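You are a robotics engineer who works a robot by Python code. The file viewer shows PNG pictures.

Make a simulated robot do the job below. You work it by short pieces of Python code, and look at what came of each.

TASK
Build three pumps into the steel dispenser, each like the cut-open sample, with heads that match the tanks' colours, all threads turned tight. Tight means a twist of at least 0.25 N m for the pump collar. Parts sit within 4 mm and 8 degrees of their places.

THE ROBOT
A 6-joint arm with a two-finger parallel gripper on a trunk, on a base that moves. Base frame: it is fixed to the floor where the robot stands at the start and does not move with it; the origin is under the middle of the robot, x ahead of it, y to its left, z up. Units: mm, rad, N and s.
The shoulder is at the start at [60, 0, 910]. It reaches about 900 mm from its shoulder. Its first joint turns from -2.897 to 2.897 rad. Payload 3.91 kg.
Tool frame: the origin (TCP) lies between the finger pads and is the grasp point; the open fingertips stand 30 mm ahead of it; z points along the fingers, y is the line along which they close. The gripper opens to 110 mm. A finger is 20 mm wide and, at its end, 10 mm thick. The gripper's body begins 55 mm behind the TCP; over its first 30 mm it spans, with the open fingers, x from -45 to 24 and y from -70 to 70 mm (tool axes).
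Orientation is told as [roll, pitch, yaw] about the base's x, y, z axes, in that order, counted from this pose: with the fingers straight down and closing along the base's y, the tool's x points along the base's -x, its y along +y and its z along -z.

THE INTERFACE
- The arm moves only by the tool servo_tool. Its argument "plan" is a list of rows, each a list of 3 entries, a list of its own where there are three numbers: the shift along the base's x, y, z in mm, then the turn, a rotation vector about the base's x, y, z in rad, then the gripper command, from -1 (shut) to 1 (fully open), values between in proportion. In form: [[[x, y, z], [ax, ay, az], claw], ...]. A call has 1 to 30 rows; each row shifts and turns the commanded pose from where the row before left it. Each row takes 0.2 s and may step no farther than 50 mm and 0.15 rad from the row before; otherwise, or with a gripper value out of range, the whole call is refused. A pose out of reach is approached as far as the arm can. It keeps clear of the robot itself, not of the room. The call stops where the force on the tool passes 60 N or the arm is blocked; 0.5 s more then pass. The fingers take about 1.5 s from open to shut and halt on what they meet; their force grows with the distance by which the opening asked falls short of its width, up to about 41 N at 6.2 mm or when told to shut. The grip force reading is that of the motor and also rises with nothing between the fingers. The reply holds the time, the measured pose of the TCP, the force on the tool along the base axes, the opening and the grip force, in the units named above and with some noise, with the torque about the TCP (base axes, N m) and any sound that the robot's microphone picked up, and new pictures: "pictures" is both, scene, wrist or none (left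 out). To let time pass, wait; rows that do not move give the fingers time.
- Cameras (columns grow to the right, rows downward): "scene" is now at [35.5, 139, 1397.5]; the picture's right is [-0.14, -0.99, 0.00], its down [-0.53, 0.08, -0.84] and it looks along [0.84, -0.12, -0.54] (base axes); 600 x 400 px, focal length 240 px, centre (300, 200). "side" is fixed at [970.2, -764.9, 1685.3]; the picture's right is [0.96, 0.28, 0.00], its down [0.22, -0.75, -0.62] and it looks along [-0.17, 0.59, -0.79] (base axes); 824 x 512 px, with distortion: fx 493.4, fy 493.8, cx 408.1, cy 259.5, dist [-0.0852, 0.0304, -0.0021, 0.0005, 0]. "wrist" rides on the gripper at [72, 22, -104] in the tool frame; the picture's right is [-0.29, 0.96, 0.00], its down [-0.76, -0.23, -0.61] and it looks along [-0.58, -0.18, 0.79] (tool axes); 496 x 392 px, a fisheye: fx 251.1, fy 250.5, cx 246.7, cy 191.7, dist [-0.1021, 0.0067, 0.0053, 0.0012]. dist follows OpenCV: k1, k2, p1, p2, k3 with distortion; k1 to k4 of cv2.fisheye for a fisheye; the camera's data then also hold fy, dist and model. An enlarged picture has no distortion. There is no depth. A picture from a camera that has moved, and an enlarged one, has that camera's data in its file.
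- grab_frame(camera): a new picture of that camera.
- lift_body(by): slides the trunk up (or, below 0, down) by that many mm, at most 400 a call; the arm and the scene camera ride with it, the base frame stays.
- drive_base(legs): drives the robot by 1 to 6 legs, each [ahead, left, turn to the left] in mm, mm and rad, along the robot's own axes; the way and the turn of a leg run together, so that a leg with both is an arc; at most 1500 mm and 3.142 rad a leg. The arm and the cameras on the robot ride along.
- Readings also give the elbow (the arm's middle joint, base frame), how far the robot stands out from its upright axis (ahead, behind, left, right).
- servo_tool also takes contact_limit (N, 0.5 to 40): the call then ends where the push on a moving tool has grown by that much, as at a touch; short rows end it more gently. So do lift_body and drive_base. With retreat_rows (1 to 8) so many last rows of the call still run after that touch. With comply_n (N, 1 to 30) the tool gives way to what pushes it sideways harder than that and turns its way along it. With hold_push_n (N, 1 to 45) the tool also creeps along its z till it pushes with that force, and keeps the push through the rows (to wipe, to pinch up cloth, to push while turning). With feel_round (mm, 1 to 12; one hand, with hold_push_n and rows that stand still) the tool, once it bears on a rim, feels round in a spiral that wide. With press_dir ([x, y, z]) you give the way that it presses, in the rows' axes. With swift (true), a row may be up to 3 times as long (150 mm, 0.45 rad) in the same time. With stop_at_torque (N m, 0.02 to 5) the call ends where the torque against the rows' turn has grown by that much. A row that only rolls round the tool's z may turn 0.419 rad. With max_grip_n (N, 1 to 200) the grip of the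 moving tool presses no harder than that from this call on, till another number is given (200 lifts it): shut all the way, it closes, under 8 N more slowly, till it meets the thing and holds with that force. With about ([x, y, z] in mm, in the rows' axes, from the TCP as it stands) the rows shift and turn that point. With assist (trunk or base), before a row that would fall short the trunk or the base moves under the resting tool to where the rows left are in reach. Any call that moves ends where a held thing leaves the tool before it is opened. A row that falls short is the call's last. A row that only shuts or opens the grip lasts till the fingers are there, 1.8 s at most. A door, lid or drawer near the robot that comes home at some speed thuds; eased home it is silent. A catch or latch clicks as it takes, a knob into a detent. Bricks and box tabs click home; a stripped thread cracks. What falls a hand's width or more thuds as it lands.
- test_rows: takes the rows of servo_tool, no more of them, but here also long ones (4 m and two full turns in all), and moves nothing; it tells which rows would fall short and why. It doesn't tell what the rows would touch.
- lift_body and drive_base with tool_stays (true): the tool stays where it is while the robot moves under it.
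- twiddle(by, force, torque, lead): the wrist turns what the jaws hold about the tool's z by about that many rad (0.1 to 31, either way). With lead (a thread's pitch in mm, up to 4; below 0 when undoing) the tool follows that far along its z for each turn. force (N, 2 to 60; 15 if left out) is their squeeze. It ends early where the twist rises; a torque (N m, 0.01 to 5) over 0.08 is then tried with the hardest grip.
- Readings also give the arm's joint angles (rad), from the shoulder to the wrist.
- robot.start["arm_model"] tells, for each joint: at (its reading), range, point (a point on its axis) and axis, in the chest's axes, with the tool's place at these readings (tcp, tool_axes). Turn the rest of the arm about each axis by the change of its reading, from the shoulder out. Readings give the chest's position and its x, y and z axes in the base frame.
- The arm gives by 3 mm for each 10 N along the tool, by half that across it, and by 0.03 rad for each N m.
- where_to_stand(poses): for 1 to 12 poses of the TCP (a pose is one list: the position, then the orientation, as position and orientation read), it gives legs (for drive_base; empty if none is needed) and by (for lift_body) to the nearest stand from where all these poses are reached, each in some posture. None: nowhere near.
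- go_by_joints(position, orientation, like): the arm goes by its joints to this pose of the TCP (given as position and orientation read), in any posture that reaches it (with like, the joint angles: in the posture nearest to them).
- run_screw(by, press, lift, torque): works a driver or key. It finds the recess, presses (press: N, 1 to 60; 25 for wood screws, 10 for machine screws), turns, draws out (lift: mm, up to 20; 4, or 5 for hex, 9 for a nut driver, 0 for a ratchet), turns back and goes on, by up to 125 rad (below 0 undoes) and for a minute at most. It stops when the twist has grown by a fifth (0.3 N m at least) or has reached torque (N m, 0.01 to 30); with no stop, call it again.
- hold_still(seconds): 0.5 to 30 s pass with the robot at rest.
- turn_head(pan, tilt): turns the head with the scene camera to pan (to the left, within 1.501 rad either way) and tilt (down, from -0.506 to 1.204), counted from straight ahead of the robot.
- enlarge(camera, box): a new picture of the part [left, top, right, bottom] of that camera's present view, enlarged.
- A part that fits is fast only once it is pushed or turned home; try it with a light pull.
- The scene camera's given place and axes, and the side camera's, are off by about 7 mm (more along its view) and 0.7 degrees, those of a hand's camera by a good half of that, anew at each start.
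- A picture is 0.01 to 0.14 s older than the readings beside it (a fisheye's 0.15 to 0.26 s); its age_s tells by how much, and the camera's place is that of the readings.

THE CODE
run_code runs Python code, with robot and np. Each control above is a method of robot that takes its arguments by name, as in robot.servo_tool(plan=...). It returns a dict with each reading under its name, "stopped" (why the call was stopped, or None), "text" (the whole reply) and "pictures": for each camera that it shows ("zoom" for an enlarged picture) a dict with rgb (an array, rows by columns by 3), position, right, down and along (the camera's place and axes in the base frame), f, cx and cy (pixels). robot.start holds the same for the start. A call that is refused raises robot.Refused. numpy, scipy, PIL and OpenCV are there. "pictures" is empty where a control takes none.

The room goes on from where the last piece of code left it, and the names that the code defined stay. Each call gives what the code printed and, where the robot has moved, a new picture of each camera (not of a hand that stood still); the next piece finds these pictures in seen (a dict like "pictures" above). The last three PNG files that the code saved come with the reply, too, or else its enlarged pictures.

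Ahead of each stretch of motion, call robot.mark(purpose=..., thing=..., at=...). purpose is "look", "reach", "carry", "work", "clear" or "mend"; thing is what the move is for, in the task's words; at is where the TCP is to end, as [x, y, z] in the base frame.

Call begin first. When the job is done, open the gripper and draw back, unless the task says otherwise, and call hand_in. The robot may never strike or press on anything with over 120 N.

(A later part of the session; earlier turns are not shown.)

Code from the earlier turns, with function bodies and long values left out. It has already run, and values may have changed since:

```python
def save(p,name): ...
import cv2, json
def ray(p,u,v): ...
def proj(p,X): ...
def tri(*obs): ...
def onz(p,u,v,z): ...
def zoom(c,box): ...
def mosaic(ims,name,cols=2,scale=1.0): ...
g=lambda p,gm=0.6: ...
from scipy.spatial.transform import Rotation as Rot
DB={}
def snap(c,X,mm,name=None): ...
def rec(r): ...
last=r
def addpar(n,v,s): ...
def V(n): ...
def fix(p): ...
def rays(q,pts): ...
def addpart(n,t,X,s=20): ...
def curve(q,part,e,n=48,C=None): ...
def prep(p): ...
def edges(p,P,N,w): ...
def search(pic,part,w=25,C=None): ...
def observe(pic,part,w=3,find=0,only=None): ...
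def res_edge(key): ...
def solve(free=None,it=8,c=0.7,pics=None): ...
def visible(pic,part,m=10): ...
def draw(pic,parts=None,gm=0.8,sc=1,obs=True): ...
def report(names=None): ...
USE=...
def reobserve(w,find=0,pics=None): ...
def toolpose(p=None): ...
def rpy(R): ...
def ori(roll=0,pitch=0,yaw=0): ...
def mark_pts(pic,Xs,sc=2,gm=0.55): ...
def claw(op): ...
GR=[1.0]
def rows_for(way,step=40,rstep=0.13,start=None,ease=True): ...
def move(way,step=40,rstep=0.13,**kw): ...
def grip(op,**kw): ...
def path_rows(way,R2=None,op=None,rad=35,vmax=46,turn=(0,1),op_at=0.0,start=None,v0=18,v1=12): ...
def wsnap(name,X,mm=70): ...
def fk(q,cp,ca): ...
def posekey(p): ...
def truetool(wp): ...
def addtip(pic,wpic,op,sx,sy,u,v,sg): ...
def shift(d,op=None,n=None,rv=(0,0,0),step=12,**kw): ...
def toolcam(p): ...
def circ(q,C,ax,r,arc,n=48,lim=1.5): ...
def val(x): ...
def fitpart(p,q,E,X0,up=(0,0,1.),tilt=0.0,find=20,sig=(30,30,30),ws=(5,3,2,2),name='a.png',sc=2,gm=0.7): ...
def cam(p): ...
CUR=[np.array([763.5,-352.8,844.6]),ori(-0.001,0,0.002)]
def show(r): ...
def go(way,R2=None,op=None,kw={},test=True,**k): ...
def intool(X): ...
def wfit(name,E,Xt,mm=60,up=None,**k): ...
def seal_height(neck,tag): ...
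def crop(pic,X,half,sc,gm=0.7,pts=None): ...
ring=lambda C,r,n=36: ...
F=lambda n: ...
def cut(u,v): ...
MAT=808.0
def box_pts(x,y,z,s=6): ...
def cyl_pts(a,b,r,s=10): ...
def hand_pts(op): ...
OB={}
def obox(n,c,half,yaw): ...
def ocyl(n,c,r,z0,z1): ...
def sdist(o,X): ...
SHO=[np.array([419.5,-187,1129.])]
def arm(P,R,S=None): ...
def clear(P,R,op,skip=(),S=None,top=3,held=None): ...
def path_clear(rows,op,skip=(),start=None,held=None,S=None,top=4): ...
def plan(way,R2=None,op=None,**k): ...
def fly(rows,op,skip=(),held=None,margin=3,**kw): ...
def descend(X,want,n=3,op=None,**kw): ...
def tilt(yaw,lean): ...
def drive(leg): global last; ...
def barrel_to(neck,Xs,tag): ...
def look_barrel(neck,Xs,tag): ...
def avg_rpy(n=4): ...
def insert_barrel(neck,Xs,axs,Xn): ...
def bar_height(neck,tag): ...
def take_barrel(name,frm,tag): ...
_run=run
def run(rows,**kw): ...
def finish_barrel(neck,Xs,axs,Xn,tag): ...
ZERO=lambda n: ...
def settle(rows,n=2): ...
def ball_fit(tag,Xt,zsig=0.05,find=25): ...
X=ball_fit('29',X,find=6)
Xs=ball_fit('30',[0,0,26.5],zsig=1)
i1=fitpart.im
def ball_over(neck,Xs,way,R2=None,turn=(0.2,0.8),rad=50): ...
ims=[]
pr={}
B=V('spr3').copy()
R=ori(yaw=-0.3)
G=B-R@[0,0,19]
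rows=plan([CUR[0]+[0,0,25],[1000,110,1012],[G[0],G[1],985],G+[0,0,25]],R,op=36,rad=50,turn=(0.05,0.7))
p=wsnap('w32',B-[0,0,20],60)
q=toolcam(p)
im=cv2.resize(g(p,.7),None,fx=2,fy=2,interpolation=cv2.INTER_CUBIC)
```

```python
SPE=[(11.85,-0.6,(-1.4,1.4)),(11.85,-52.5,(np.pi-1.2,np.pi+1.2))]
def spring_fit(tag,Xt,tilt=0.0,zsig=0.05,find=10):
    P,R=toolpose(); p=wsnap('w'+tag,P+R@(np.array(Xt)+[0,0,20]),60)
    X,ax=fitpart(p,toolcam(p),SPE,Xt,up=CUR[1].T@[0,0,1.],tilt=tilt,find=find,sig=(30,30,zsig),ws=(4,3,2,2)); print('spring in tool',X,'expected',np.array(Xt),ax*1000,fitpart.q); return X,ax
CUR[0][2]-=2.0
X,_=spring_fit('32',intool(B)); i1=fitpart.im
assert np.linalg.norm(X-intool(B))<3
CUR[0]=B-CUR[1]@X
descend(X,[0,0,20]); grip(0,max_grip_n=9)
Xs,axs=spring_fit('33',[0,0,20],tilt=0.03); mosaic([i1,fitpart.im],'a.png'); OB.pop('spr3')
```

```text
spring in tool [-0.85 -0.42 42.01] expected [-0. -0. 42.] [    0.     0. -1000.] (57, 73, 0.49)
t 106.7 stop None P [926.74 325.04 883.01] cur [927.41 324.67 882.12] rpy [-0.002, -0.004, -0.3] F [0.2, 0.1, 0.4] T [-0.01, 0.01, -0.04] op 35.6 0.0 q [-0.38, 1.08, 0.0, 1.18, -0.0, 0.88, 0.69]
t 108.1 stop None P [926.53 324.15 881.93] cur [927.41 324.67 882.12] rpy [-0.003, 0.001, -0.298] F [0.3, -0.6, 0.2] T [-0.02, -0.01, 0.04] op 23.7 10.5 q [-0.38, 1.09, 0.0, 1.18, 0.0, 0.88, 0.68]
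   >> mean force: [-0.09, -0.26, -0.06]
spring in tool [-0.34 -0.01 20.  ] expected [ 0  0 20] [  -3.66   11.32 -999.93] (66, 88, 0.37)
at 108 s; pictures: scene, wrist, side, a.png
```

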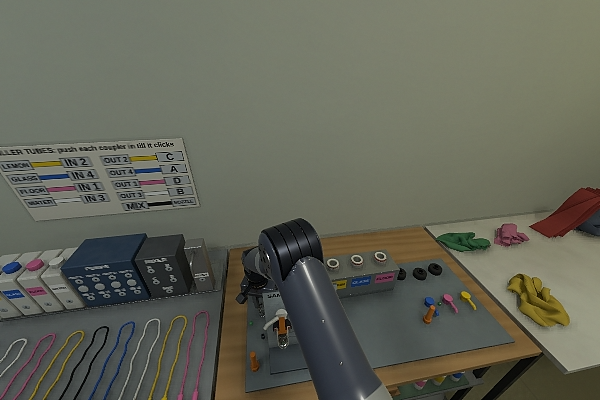

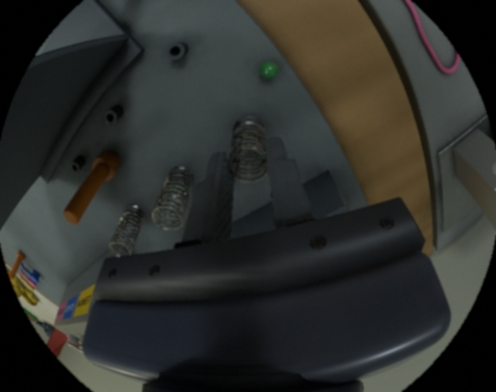

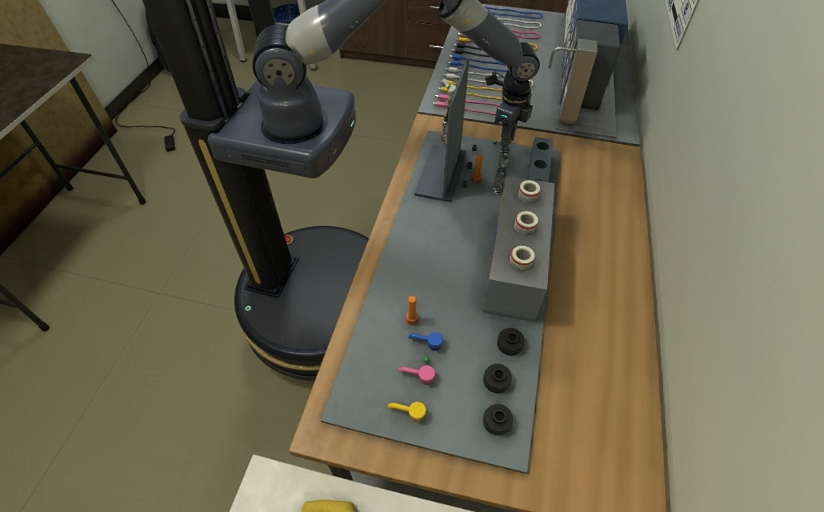

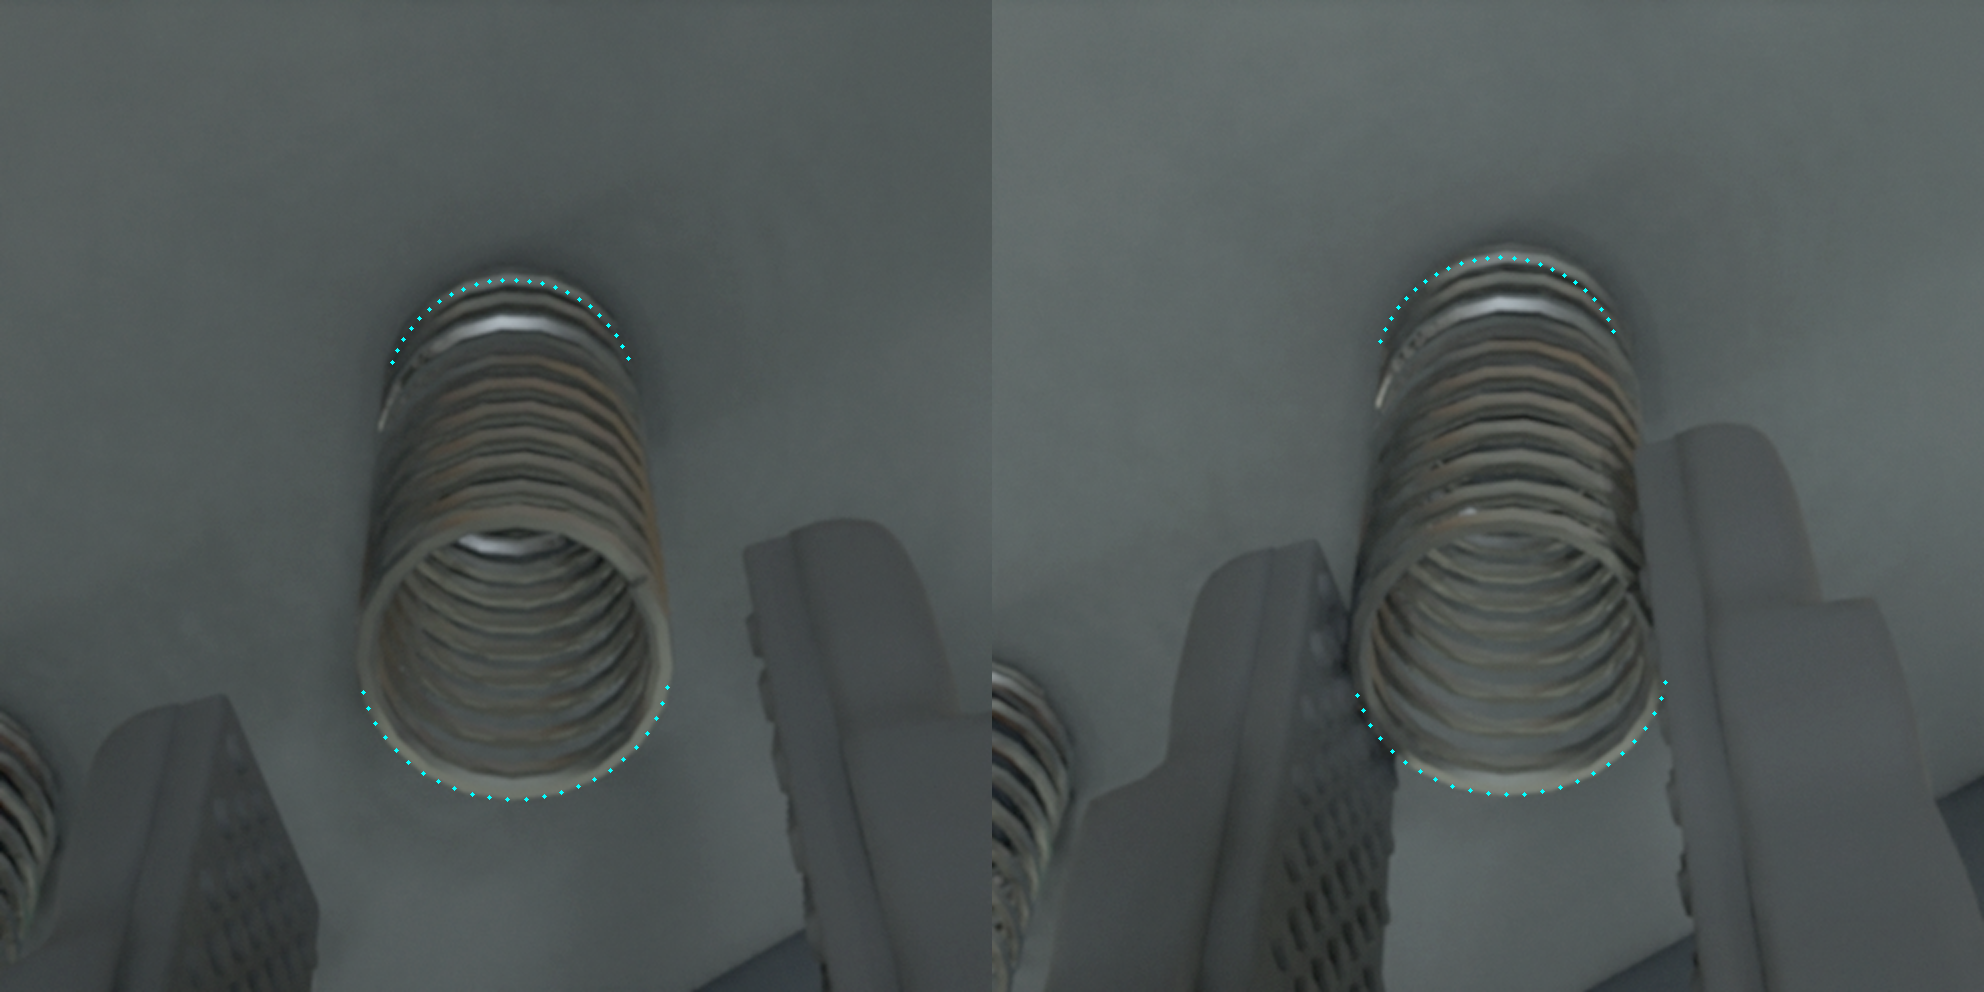

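```python
SPE=[(11.9,-0.6,(-1.4,1.4)),(11.9,-54.5,(np.pi-1.2,np.pi+1.2))]
BN=[(21.47,0,(np.pi-0.8,np.pi+0.8)),(14.95,0,(np.pi-1.5,np.pi+1.5)),(21.47,0,(0.9,1.5)),(21.47,0,(-1.5,-0.9))]
def spring_over(neck,Xs,tag,via=[]):
    N=V(neck)+[0,0,7.4]; H=N+[0,0,54.5+12]-CUR[1]@Xs
    robot.mark(purpose='carry',thing='spring',at=(H-[0,0,53]).tolist())
    hb=cyl_pts([0,0,Xs[2]],[0,0,Xs[2]+55],12)
    fly(settle(plan([np.r_[CUR[0][:2],H[2]+10]]+via+[H+[0,0,10],H],rad=70,v0=12),3),24,held=hb)
    X,ax=spring_fit(tag,Xs,tilt=0.03,find=0); i1=fitpart.im
    Xn,_=wfit('w'+tag+'n',BN,intool(N),find=15); Xn,_=wfit('w'+tag+'n',BN,intool(N),find=15,sig=(30,30,0.15)); mosaic([i1,fitpart.im],'a.png')
    print('bottom',X-54.5*ax); return X,ax,Xn
CUR[0]=B-CUR[1]@Xs
Xs,axs,Xn=spring_over('neckP',Xs,'34')
```

```text
clearance [(11.2, 'held', 'neckP', 15), (21.2, 'held', 'neckB', 11), (21.2, 'held', 'neckY', 9), (33.3, 'held', 'ballL', 0)]
t 112.7 stop None P [1017.16 -137.84 1041.33] cur [1015.59 -136.53 1039.89] rpy [-0.002, 0.002, -0.3] F [-0.4, 0.0, -0.7] T [0.01, -0.01, 0.02] op 23.7 10.1 q [0.41, 1.14, 0.0, 0.52, 0.0, 1.48, -0.1]
   >> mean force: [0.08, -0.14, -0.28]
spring in tool [-0.16 -0.12 20.  ] expected [-0.34 -0.01 20.  ] [   8.17  -10.13 -999.92] (77, 81, 0.29)
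w34n in tool [ 0.1   2.63 87.88] expected [-0.34 -0.01 86.5 ] axis [    0.    -0. -1000.] (186, 187, 0.12)
w34n in tool [ 0.34  2.68 87.13] expected [-0.34 -0.01 86.5 ] axis [   -0.    -0. -1000.] (188, 189, 0.39)
bottom [-0.6   0.43 74.49]
at 113 s; pictures: scene, wrist, side, a.png
```

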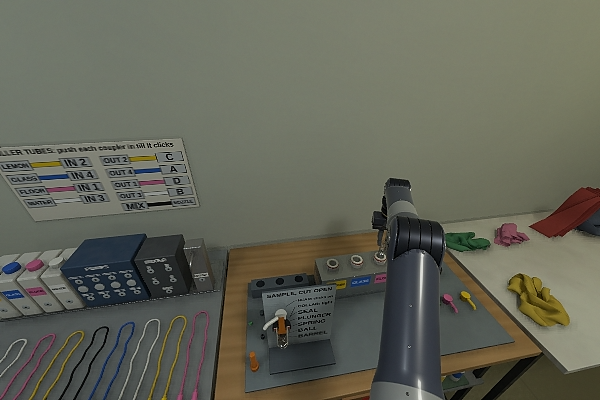

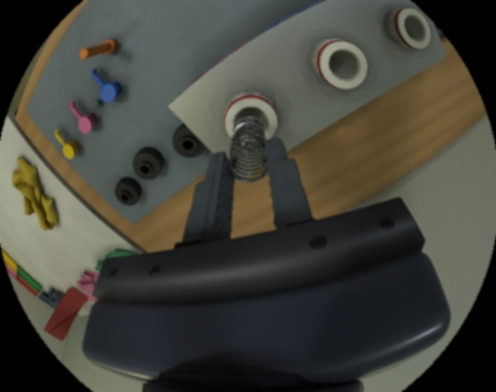

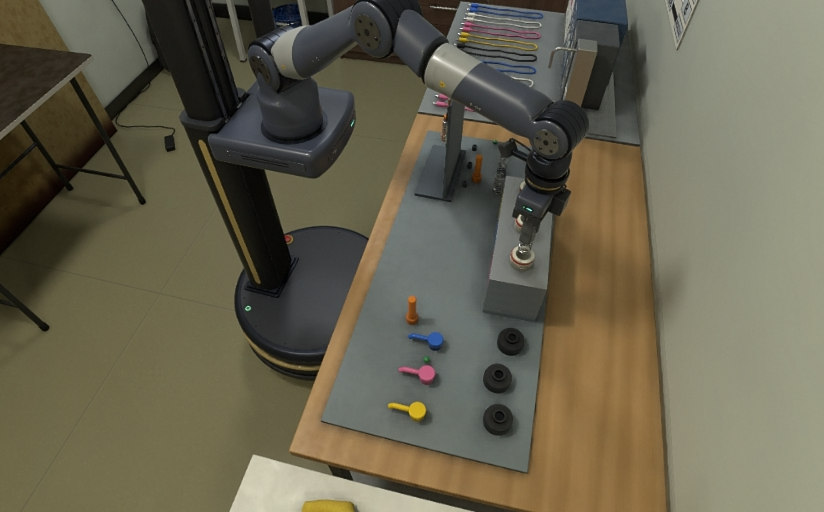

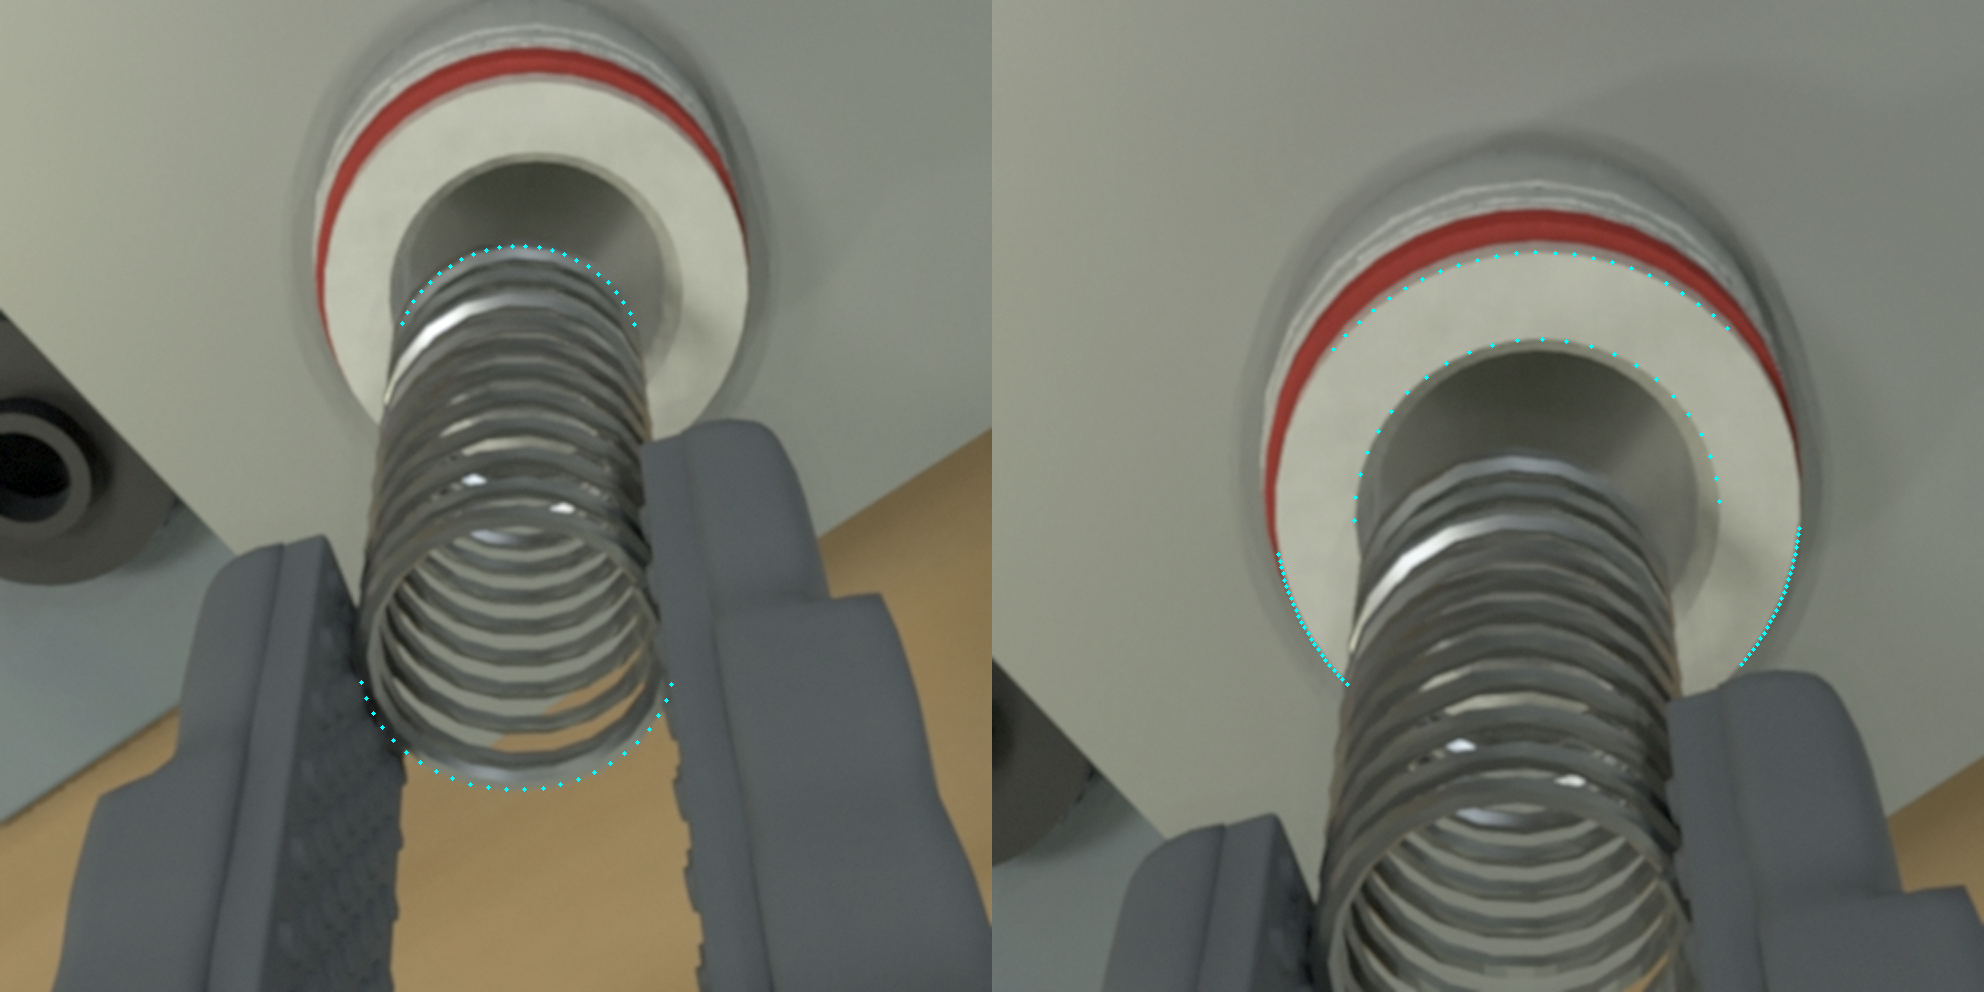

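```python
def insert(Xb,Xn,zend,gain=(1,0.5),limit=4):
    """bring the foot Xb over the mouth Xn (tool frame) and lower till the mouth is at tool z = zend"""
    d=CUR[1]@(np.array(Xn)-Xb); D=Xn[2]-zend
    rows=[[[d[0]*gain[0],d[1]*gain[1],-6],[0,0,0],-1]]+[[[0,0,-(D-6)/2],[0,0,0],-1]]*2
    print('correction',d[:2]); return run(rows,contact_limit=limit)
Xn=np.array([0.1,2.63,87.9]); CUR[0]=V('neckP')+[0,0,7.4]-CUR[1]@Xn
r=insert(Xs-54.5*axs,Xn,33.5)
Xn2,_=wfit('w35',BN[:2],[0,0,33.5],find=20,sig=(30,30,0.3)); mosaic([fitpart.im],'a.png',cols=1)
```

```text
correction [-0.02  2.31]
t 115.4 stop None P [1016.07 -134.54  986.67] cur [1015.21 -138.03  986.89] rpy [0.001, 0.002, -0.299] F [0.5, -1.0, 0.3] T [-0.01, 0.0, -0.01] op 23.7 10.0 q [0.41, 1.19, 0.0, 0.59, 0.0, 1.36, -0.1]
w35 in tool [-0.52 -0.53 33.34] expected [ 0.   0.  33.5] axis [    0.     0. -1000.] (79, 81, 0.18)
at 115 s; pictures: scene, wrist, side, a.png
```

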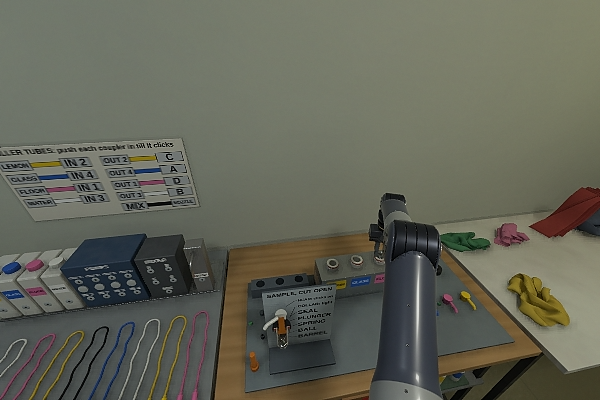

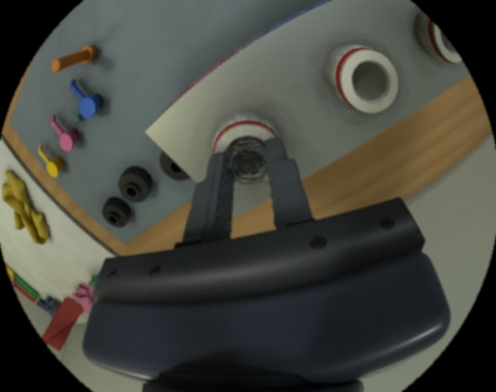

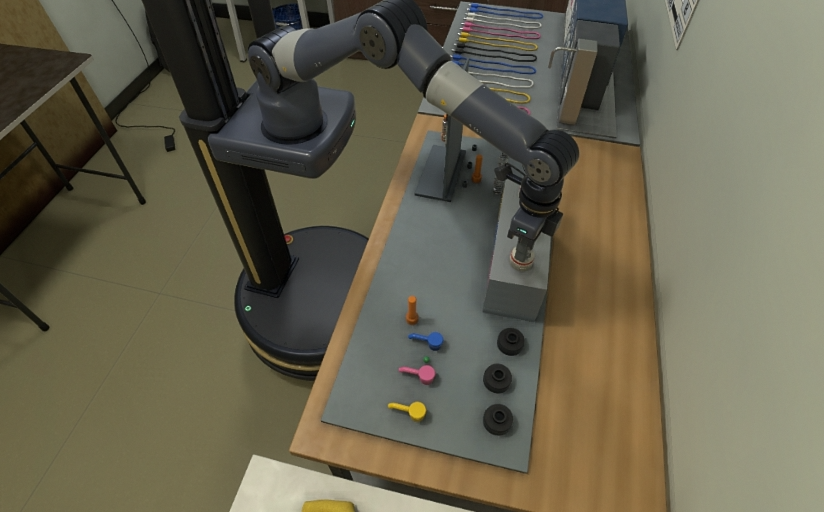

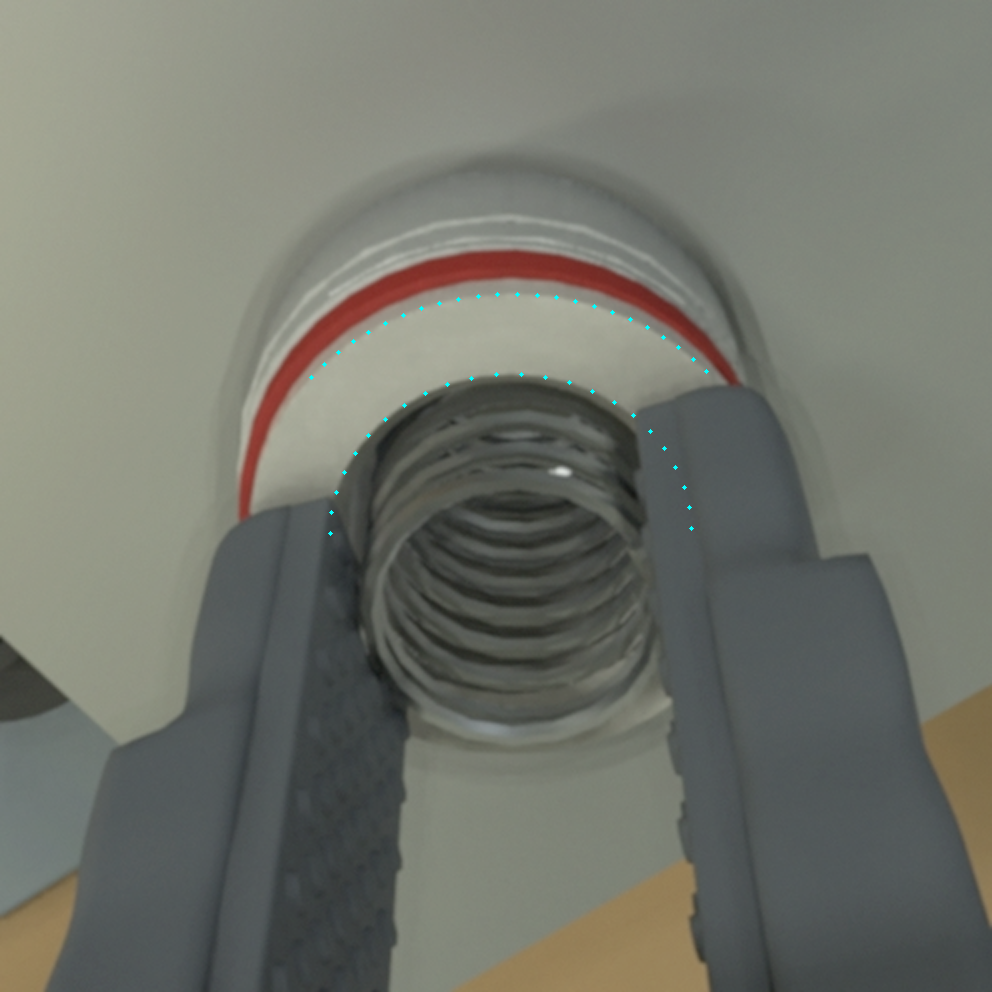

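```python
CUR[0]=V('neckP')+[0.8,0,7.4]-CUR[1]@Xn2
HS=[1]
def tang(P): d=(P-SHO[0])[:2]; return np.array([-d[1],d[0],0])/np.linalg.norm(d),np.linalg.norm(d)/640
def hyst(rows):
    """first joint's play: final direction of travel, the last row that travels sideways, and the extra way that gives"""
    P,R=CUR[0].copy(),CUR[1].copy(); s=HS[0]; k=None
    for i,(d,rv,c) in enumerate(rows):
        W0=P-205*R[:,2]; P=P+d; R=Rot.from_rotvec(rv).as_matrix()@R; W=P-205*R[:,2]; t,_=tang(W); x=(W-W0)@t
        if abs(x)>0.2: s=np.sign(x)
        if abs(x)>4: k=i
    t,f=tang(P-205*R[:,2]); return s,k,(s-HS[0])*0.9*f*t
def run(rows,**kw):
    s,k,e=hyst(rows)
    if k is not None and np.any(e): rows=[list(r) for r in rows]; rows[k][0]=(np.array(rows[k][0])-e).tolist()
    CUR[0]=CUR[0]+e; HS[0]=s
    return _run(rows,**kw)
def lateral(d):
    t,f=tang(CUR[0]); x=d@t; rest=d*[1,1,0]-x*t
    if x*HS[0]<0: x=0 if abs(x)<1.0 else np.sign(x)*max(0.35,abs(x)-1.8*f)
    return rest+x*t
def descend(X,want,n=3,op=None,**kw):
    d=CUR[1]@(np.array(X)-np.array(want,float)); lat=lateral(d); c=GR[0] if op is None else claw(op)
    w={2:[.6,.4],3:[.4,.4,.2],4:[.25,.35,.25,.15]}[n]
    return run([[(lat*(i==0)+[0,0,d[2]*w[i]]).tolist(),[0,0,0],c] for i in range(n)],**kw)
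def insert(Xb,Xn,D,limit=4):
    d=CUR[1]@(np.array(Xn)-Xb); lat=lateral(d); print('offset',d[:2],'commanded',lat[:2])
    return run([[[lat[0],lat[1],-6],[0,0,0],-1]]+[[[0,0,-(D-6)/2],[0,0,0],-1]]*2,contact_limit=limit)
robot.mark(purpose='clear',thing='spring',at=CUR[0].tolist())
run([[[0,0,0],[0,0,0],claw(32)]]*2,max_grip_n=200)
i0=g(wsnap('w36',V('neckP'),60),.6)
B=V('ballL').copy(); R=tilt(-0.3,0.12); XB=np.array([-1.0,0,25.2]); G=B-R@XB
print(clear(G,R,24,skip=['ballL'],top=4),'lowest finger point',(G+hand_pts(24)['finger']@R.T)[:,2].min())
robot.mark(purpose='reach',thing='ball',at=G.tolist())
rows=plan([CUR[0]+[0,0,25],[1000,110,1012],[G[0]+15,G[1],965],G+[0,0,24]],R,op=24,op_at=0.1,rad=60,turn=(0.1,0.7))
fly(settle(rows,1),30,skip=['neckP'])
X=ball_fit('37',intool(B)); mosaic([cv2.resize(i0,None,fx=2,fy=2),fitpart.im],'a.png')
```

```text
t 116.1 stop None P [1016.18 -134.63  986.91] cur [1016.37 -135.98  986.74] rpy [0.001, 0.002, -0.299] F [-0.1, 0.1, -0.4] T [0.0, 0.0, 0.01] op 32.5 0.1 q [0.41, 1.19, 0.0, 0.59, 0.0, 1.36, -0.1]
   >> mean force: [0.47, -0.44, 0.12]
[(17.5, 'fore', 'board'), (32.7, 'finger', 't3'), (53.0, 'body', 'spr2'), (55.9, 'body', 'board')] lowest finger point 807.525973076697
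clearance [(14.6, 'finger', 'ballL', 15), (24.2, 'finger', 'neckY', 6), (26.5, 'finger', 'neckB', 3), (29.8, 'fore', 'board', 15)]
t 120.3 stop None P [894.27 362.62 862.4 ] cur [895.35 362.85 863.9 ] rpy [-0.0, 0.119, -0.301] F [-0.3, 0.2, 0.3] T [-0.02, 0.0, -0.03] op 24.7 0.1 q [-0.44, 1.14, 0.0, 1.15, 0.1, 0.94, 0.68]
w37 in tool [-6.08 -0.62 49.02] expected [-3.87  0.   49.03] axis [ 119.71    0.   -992.81] (36, 46, 0.48)
at 120 s; pictures: scene, wrist, side, a.png
```

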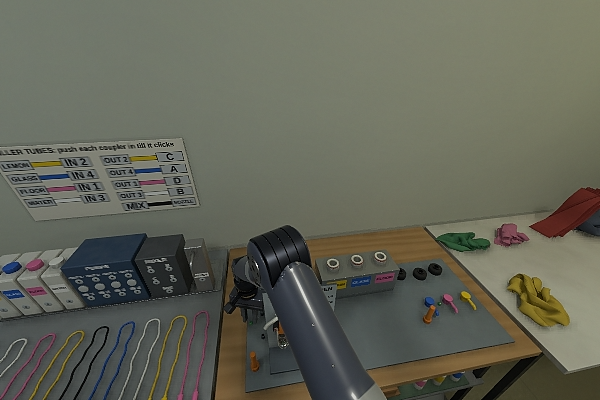

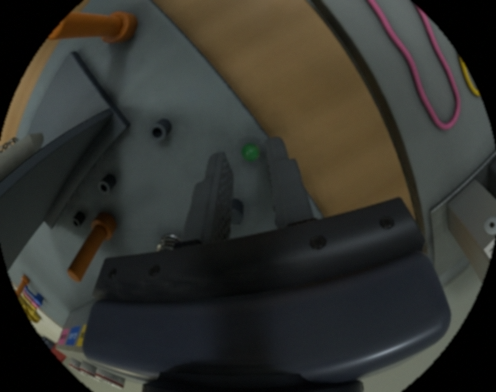

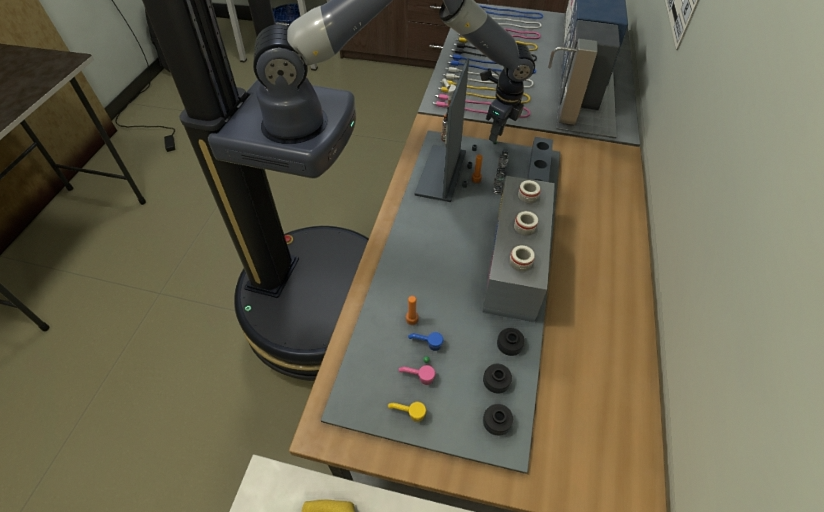

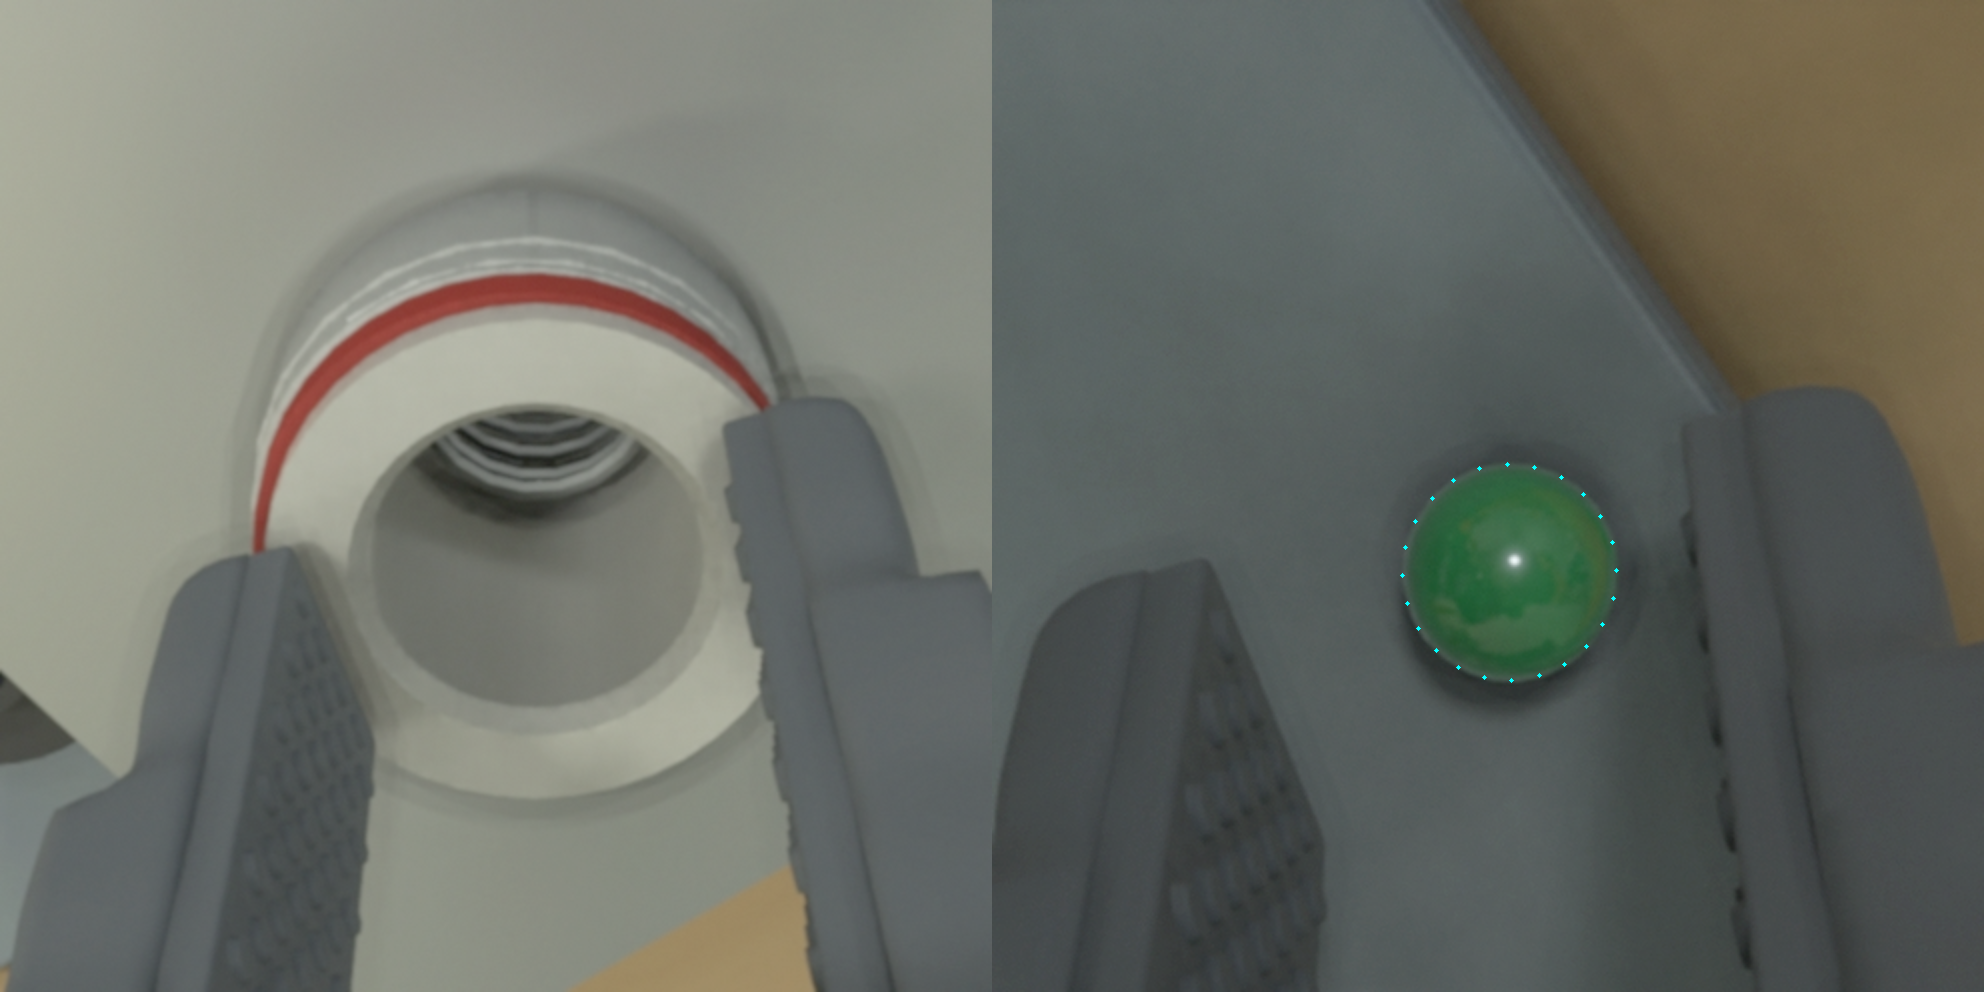

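```python
Xf=ball_fit('37',X,zsig=30,find=3)
X=X+(Xf-X)*np.clip(-1.0/(Xf[2]-X[2]),0,1) if Xf[2]<X[2] else X; print(X)
CUR[0]=B-CUR[1]@X
descend(X,[-2,0,26.8],contact_limit=4); grip(0,max_grip_n=9)
Xs=ball_fit('38',[-2,0,26.8],zsig=0.5); i1=fitpart.im; OB.pop('ballL')
assert 10<last['opening']<14
Xn=ball_over('neckB',Xs,[np.r_[CUR[0][:2]+[15,0],1020],[1000,110,1020]],R2=ori(yaw=-0.3))
mosaic([i1,fitpart.im],'a.png')
```

```text
w37 in tool [-5.21 -0.34 47.28] expected [-6.08 -0.62 49.02] axis [ 119.71    0.   -992.81] (46, 46, 0.2)
[-5.58 -0.46 48.02]
t 121.5 stop None P [895.98 363.71 841.87] cur [894.94 362.29 841.61] rpy [0.0, 0.119, -0.302] F [-0.5, -0.1, 0.0] T [0.04, -0.01, 0.0] op 24.7 0.1 q [-0.44, 1.18, 0.0, 1.13, 0.1, 0.92, 0.68]
t 122.9 stop None P [896.   364.1  842.14] cur [894.94 362.29 841.61] rpy [-0.005, 0.122, -0.302] F [0.6, 0.0, 0.7] T [-0.02, 0.0, 0.01] op 11.8 12.6 q [-0.44, 1.18, 0.0, 1.13, 0.1, 0.93, 0.68]
   >> mean force: [-0.1, 0.1, -0.01]
w38 in tool [-0.67 -0.08 27.36] expected [-2.   0.  26.8] axis [ 119.71    0.   -992.81] (29, 35, 0.26)
clearance [(5.1, 'finger', 'neckB', 14), (25.3, 'fore', 'board', 0), (30.3, 'finger', 'disp', 14), (33.8, 'finger', 'neckY', 11)]
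t 127.2 stop None P [1011.98  -38.63  990.14] cur [1010.34  -41.61  990.21] rpy [-0.003, -0.002, -0.301] F [0.0, -0.6, -0.2] T [0.02, -0.03, 0.0] op 11.8 12.2 q [0.27, 1.06, 0.0, 0.83, 0.0, 1.24, 0.04]
wb in tool [-1.44  0.19 36.85] expected [-0.67 -0.08 36.86] axis [   -0.     0. -1000.] (69, 72, 0.18)
at 127 s; pictures: scene, wrist, side, a.png
```

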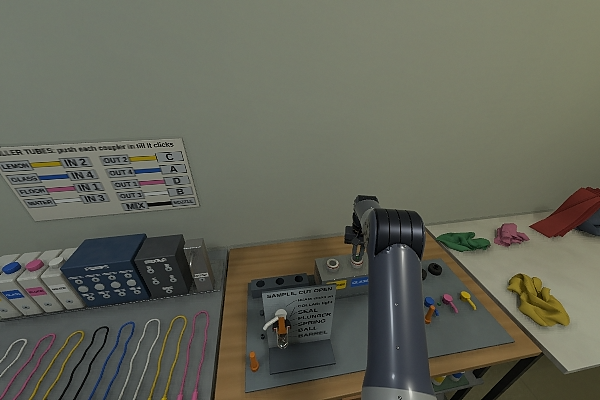

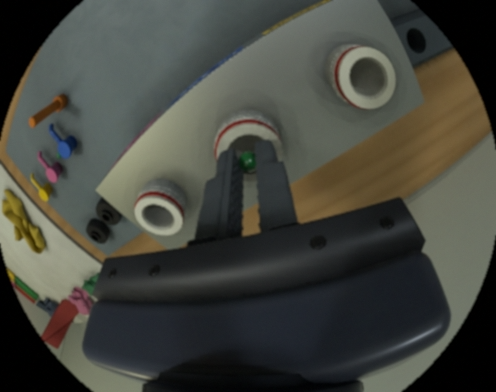

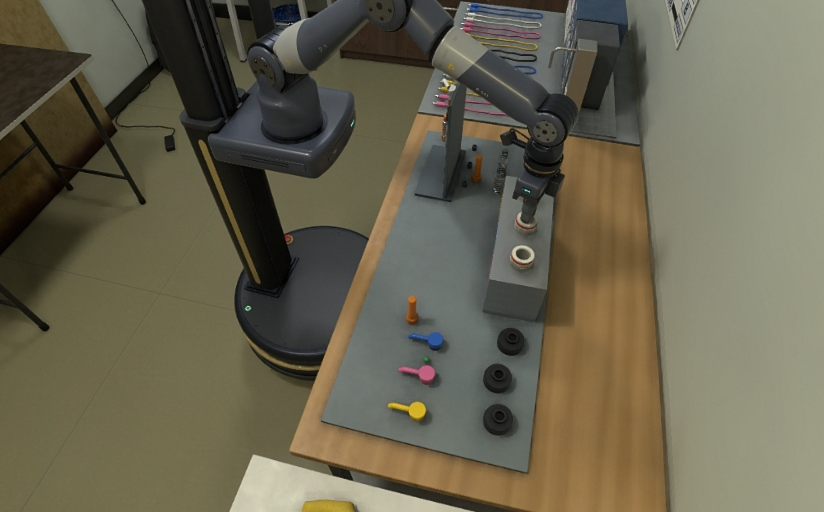

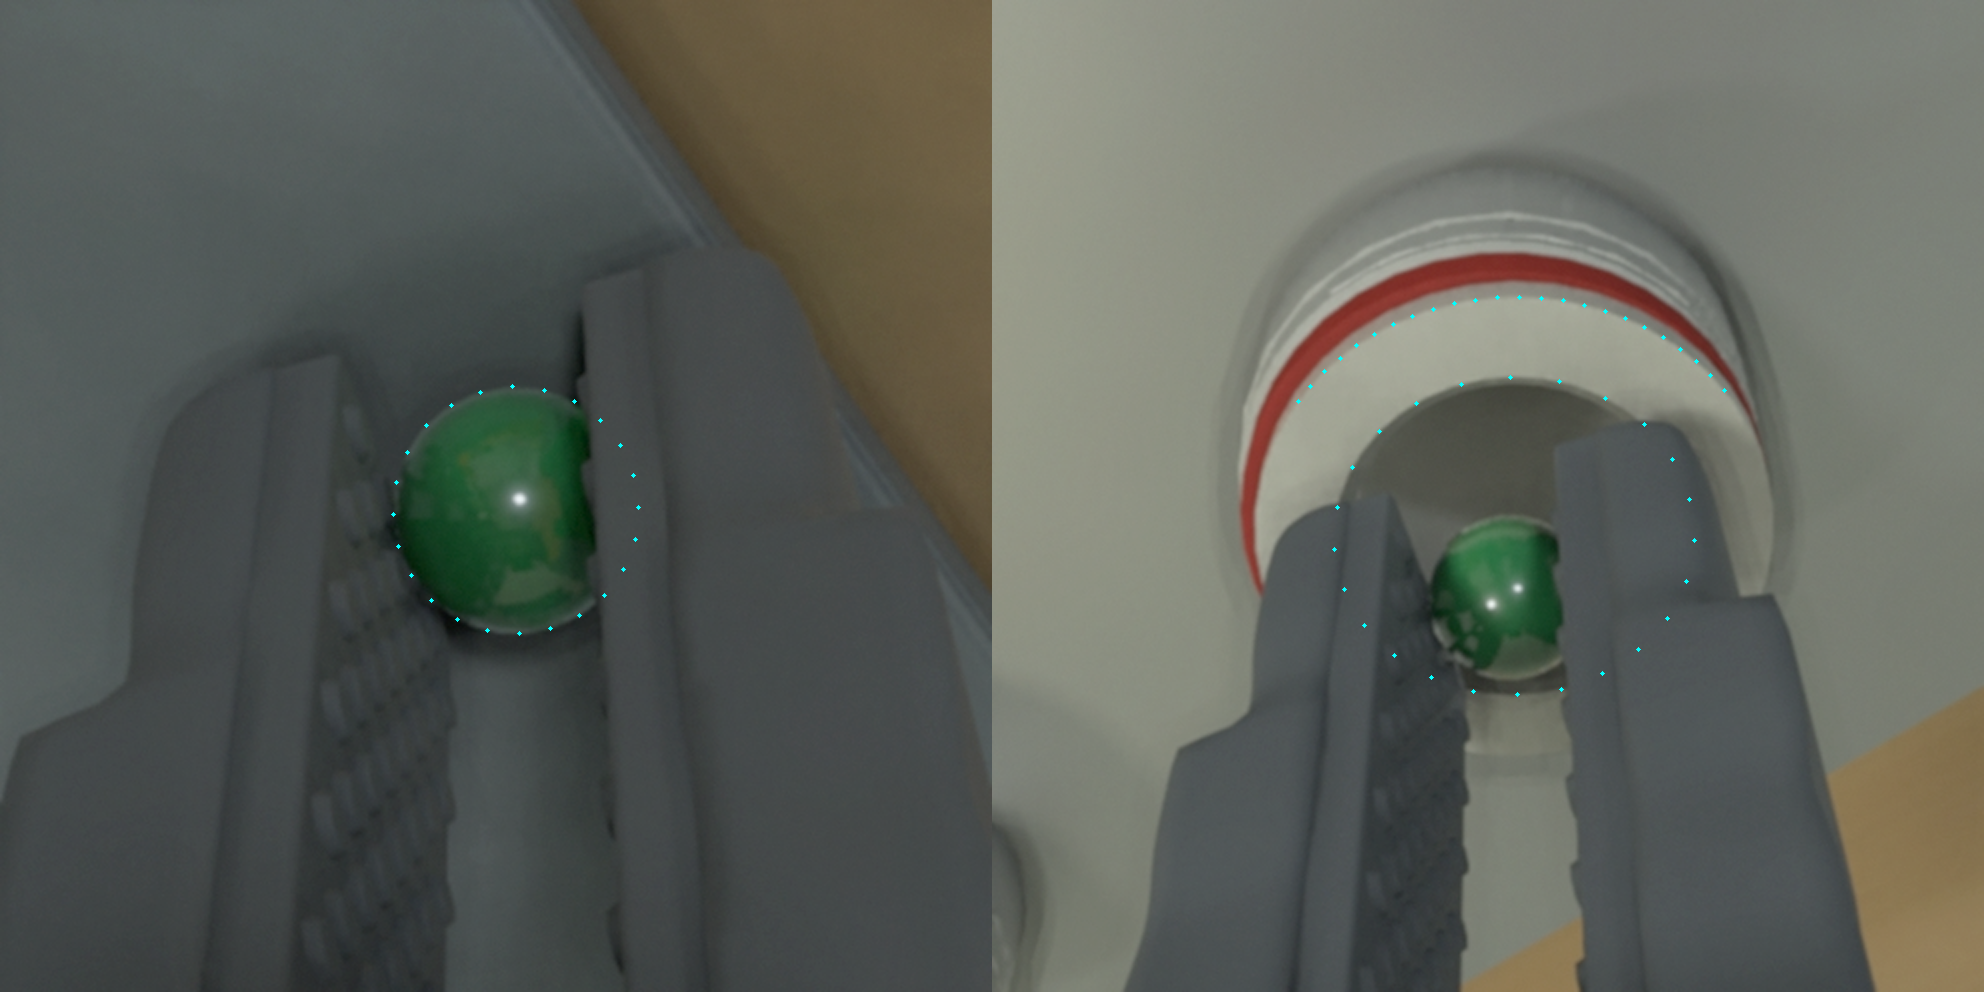

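```python
def drop_ball(dz):
    robot.mark(purpose='clear',thing='ball',at=(CUR[0]+[0,0,dz]).tolist())
    run([[[0,0,dz],[0,0,0],-1],[[0,0,0],[0,0,0],claw(22)],[[0,0,0],[0,0,0],claw(22)]],max_grip_n=200)
drop_ball(-3)
def take_spring(name,frm,R,tag,via):
    B=V(name).copy(); G=B-R@[0,0,20]
    robot.mark(purpose='reach',thing='spring',at=G.tolist())
    fly(settle(plan([CUR[0]+[0,0,25]]+via+[[G[0],G[1],985],G+[0,0,24]],R,op=36,rad=50,turn=(0.05,0.7)),1),36,skip=[frm])
    X,_=spring_fit(tag,intool(B)); i1=fitpart.im
    assert np.linalg.norm(X-intool(B))<3.5
    CUR[0]=B-CUR[1]@X
    descend(X,[0,0,20]); grip(0,max_grip_n=9)
    Xs,axs=spring_fit(tag+'h',[0,0,20],tilt=0.01); mosaic([i1,fitpart.im],'b.png'); OB.pop(name)
    assert 21<last['opening']<26
    CUR[0]=B-CUR[1]@Xs; return Xs
Xs=take_spring('spr2','neckB',ori(yaw=-0.3),'39',[[990,110,1012]])
Xs,axs,Xn=spring_over('neckB',Xs,'40')
```

```text
t 128.1 stop None P [1011.05  -40.69  986.06] cur [1010.34  -41.61  987.21] rpy [-0.001, -0.002, -0.302] F [-0.9, -0.5, -0.4] T [-0.02, 0.0, 0.0] op 21.5 0.1 q [0.27, 1.07, 0.0, 0.83, 0.0, 1.24, 0.04]
   >> mean force: [0.13, -0.04, 0.04]
   >> heard: thud
clearance [(14.1, 'finger', 'spr2', 10), (25.3, 'finger', 'neckY', 4), (26.1, 'cam', 'board', 8), (35.6, 'finger', 'plM', 10)]
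t 131.4 stop None P [931.68 249.88 905.19] cur [929.95 249.76 906.12] rpy [-0.002, -0.001, -0.3] F [-0.6, 0.6, 0.0] T [0.0, -0.02, 0.03] op 35.9 0.1 q [-0.24, 1.0, 0.0, 1.27, -0.0, 0.87, 0.55]
spring in tool [ 0.53 -0.17 43.98] expected [-0. -0. 44.] [   -0.    -0. -1000.] (70, 82, 0.33)
t 132.3 stop None P [931.53 250.23 880.48] cur [929.95 249.76 882.12] rpy [-0.001, 0.002, -0.3] F [0.1, 1.0, 0.3] T [0.0, -0.01, -0.03] op 35.9 0.0 q [-0.24, 1.05, 0.0, 1.26, -0.0, 0.83, 0.55]
t 134.1 stop None P [931.29 250.45 880.37] cur [929.95 249.76 882.12] rpy [-0.001, 0.001, -0.3] F [0.3, -0.5, 0.2] T [0.02, -0.03, 0.01] op 23.7 7.4 q [-0.24, 1.05, 0.0, 1.26, -0.0, 0.83, 0.55]
   >> mean force: [0.01, -0.15, -0.2]
spring in tool [ 0.67 -0.87 20.  ] expected [ 0  0 20] [  12.67    2.26 -999.92] (57, 85, 0.66)
clearance [(11.2, 'held', 'neckB', 11), (21.2, 'held', 'neckY', 7), (27.0, 'cam', 'board', 0), (36.4, 'held', 'disp', 11)]
t 138.0 stop None P [1011.69  -38.46 1041.17] cur [1011.85  -41.25 1039.86] rpy [0.001, -0.001, -0.298] F [0.0, -0.6, 0.2] T [0.03, 0.0, -0.02] op 23.2 8.4 q [0.27, 1.0, 0.0, 0.79, 0.0, 1.35, 0.04]
   >> mean force: [0.11, -0.02, -0.03]
spring in tool [ 0.54 -0.94 20.  ] expected [ 0.67 -0.87 20.  ] [  18.12    0.73 -999.84] (49, 76, 0.68)
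w40n in tool [-0.34  0.67 85.51] expected [ 0.67 -0.87 86.5 ] axis [    0.     0. -1000.] (132, 150, 0.37)
w40n in tool [-0.55  0.59 86.19] expected [ 0.67 -0.87 86.5 ] axis [    0.     0. -1000.] (124, 153, 0.53)
bottom [-0.44 -0.98 74.5 ]
at 138 s; pictures: scene, wrist, side, b.png, a.png
```

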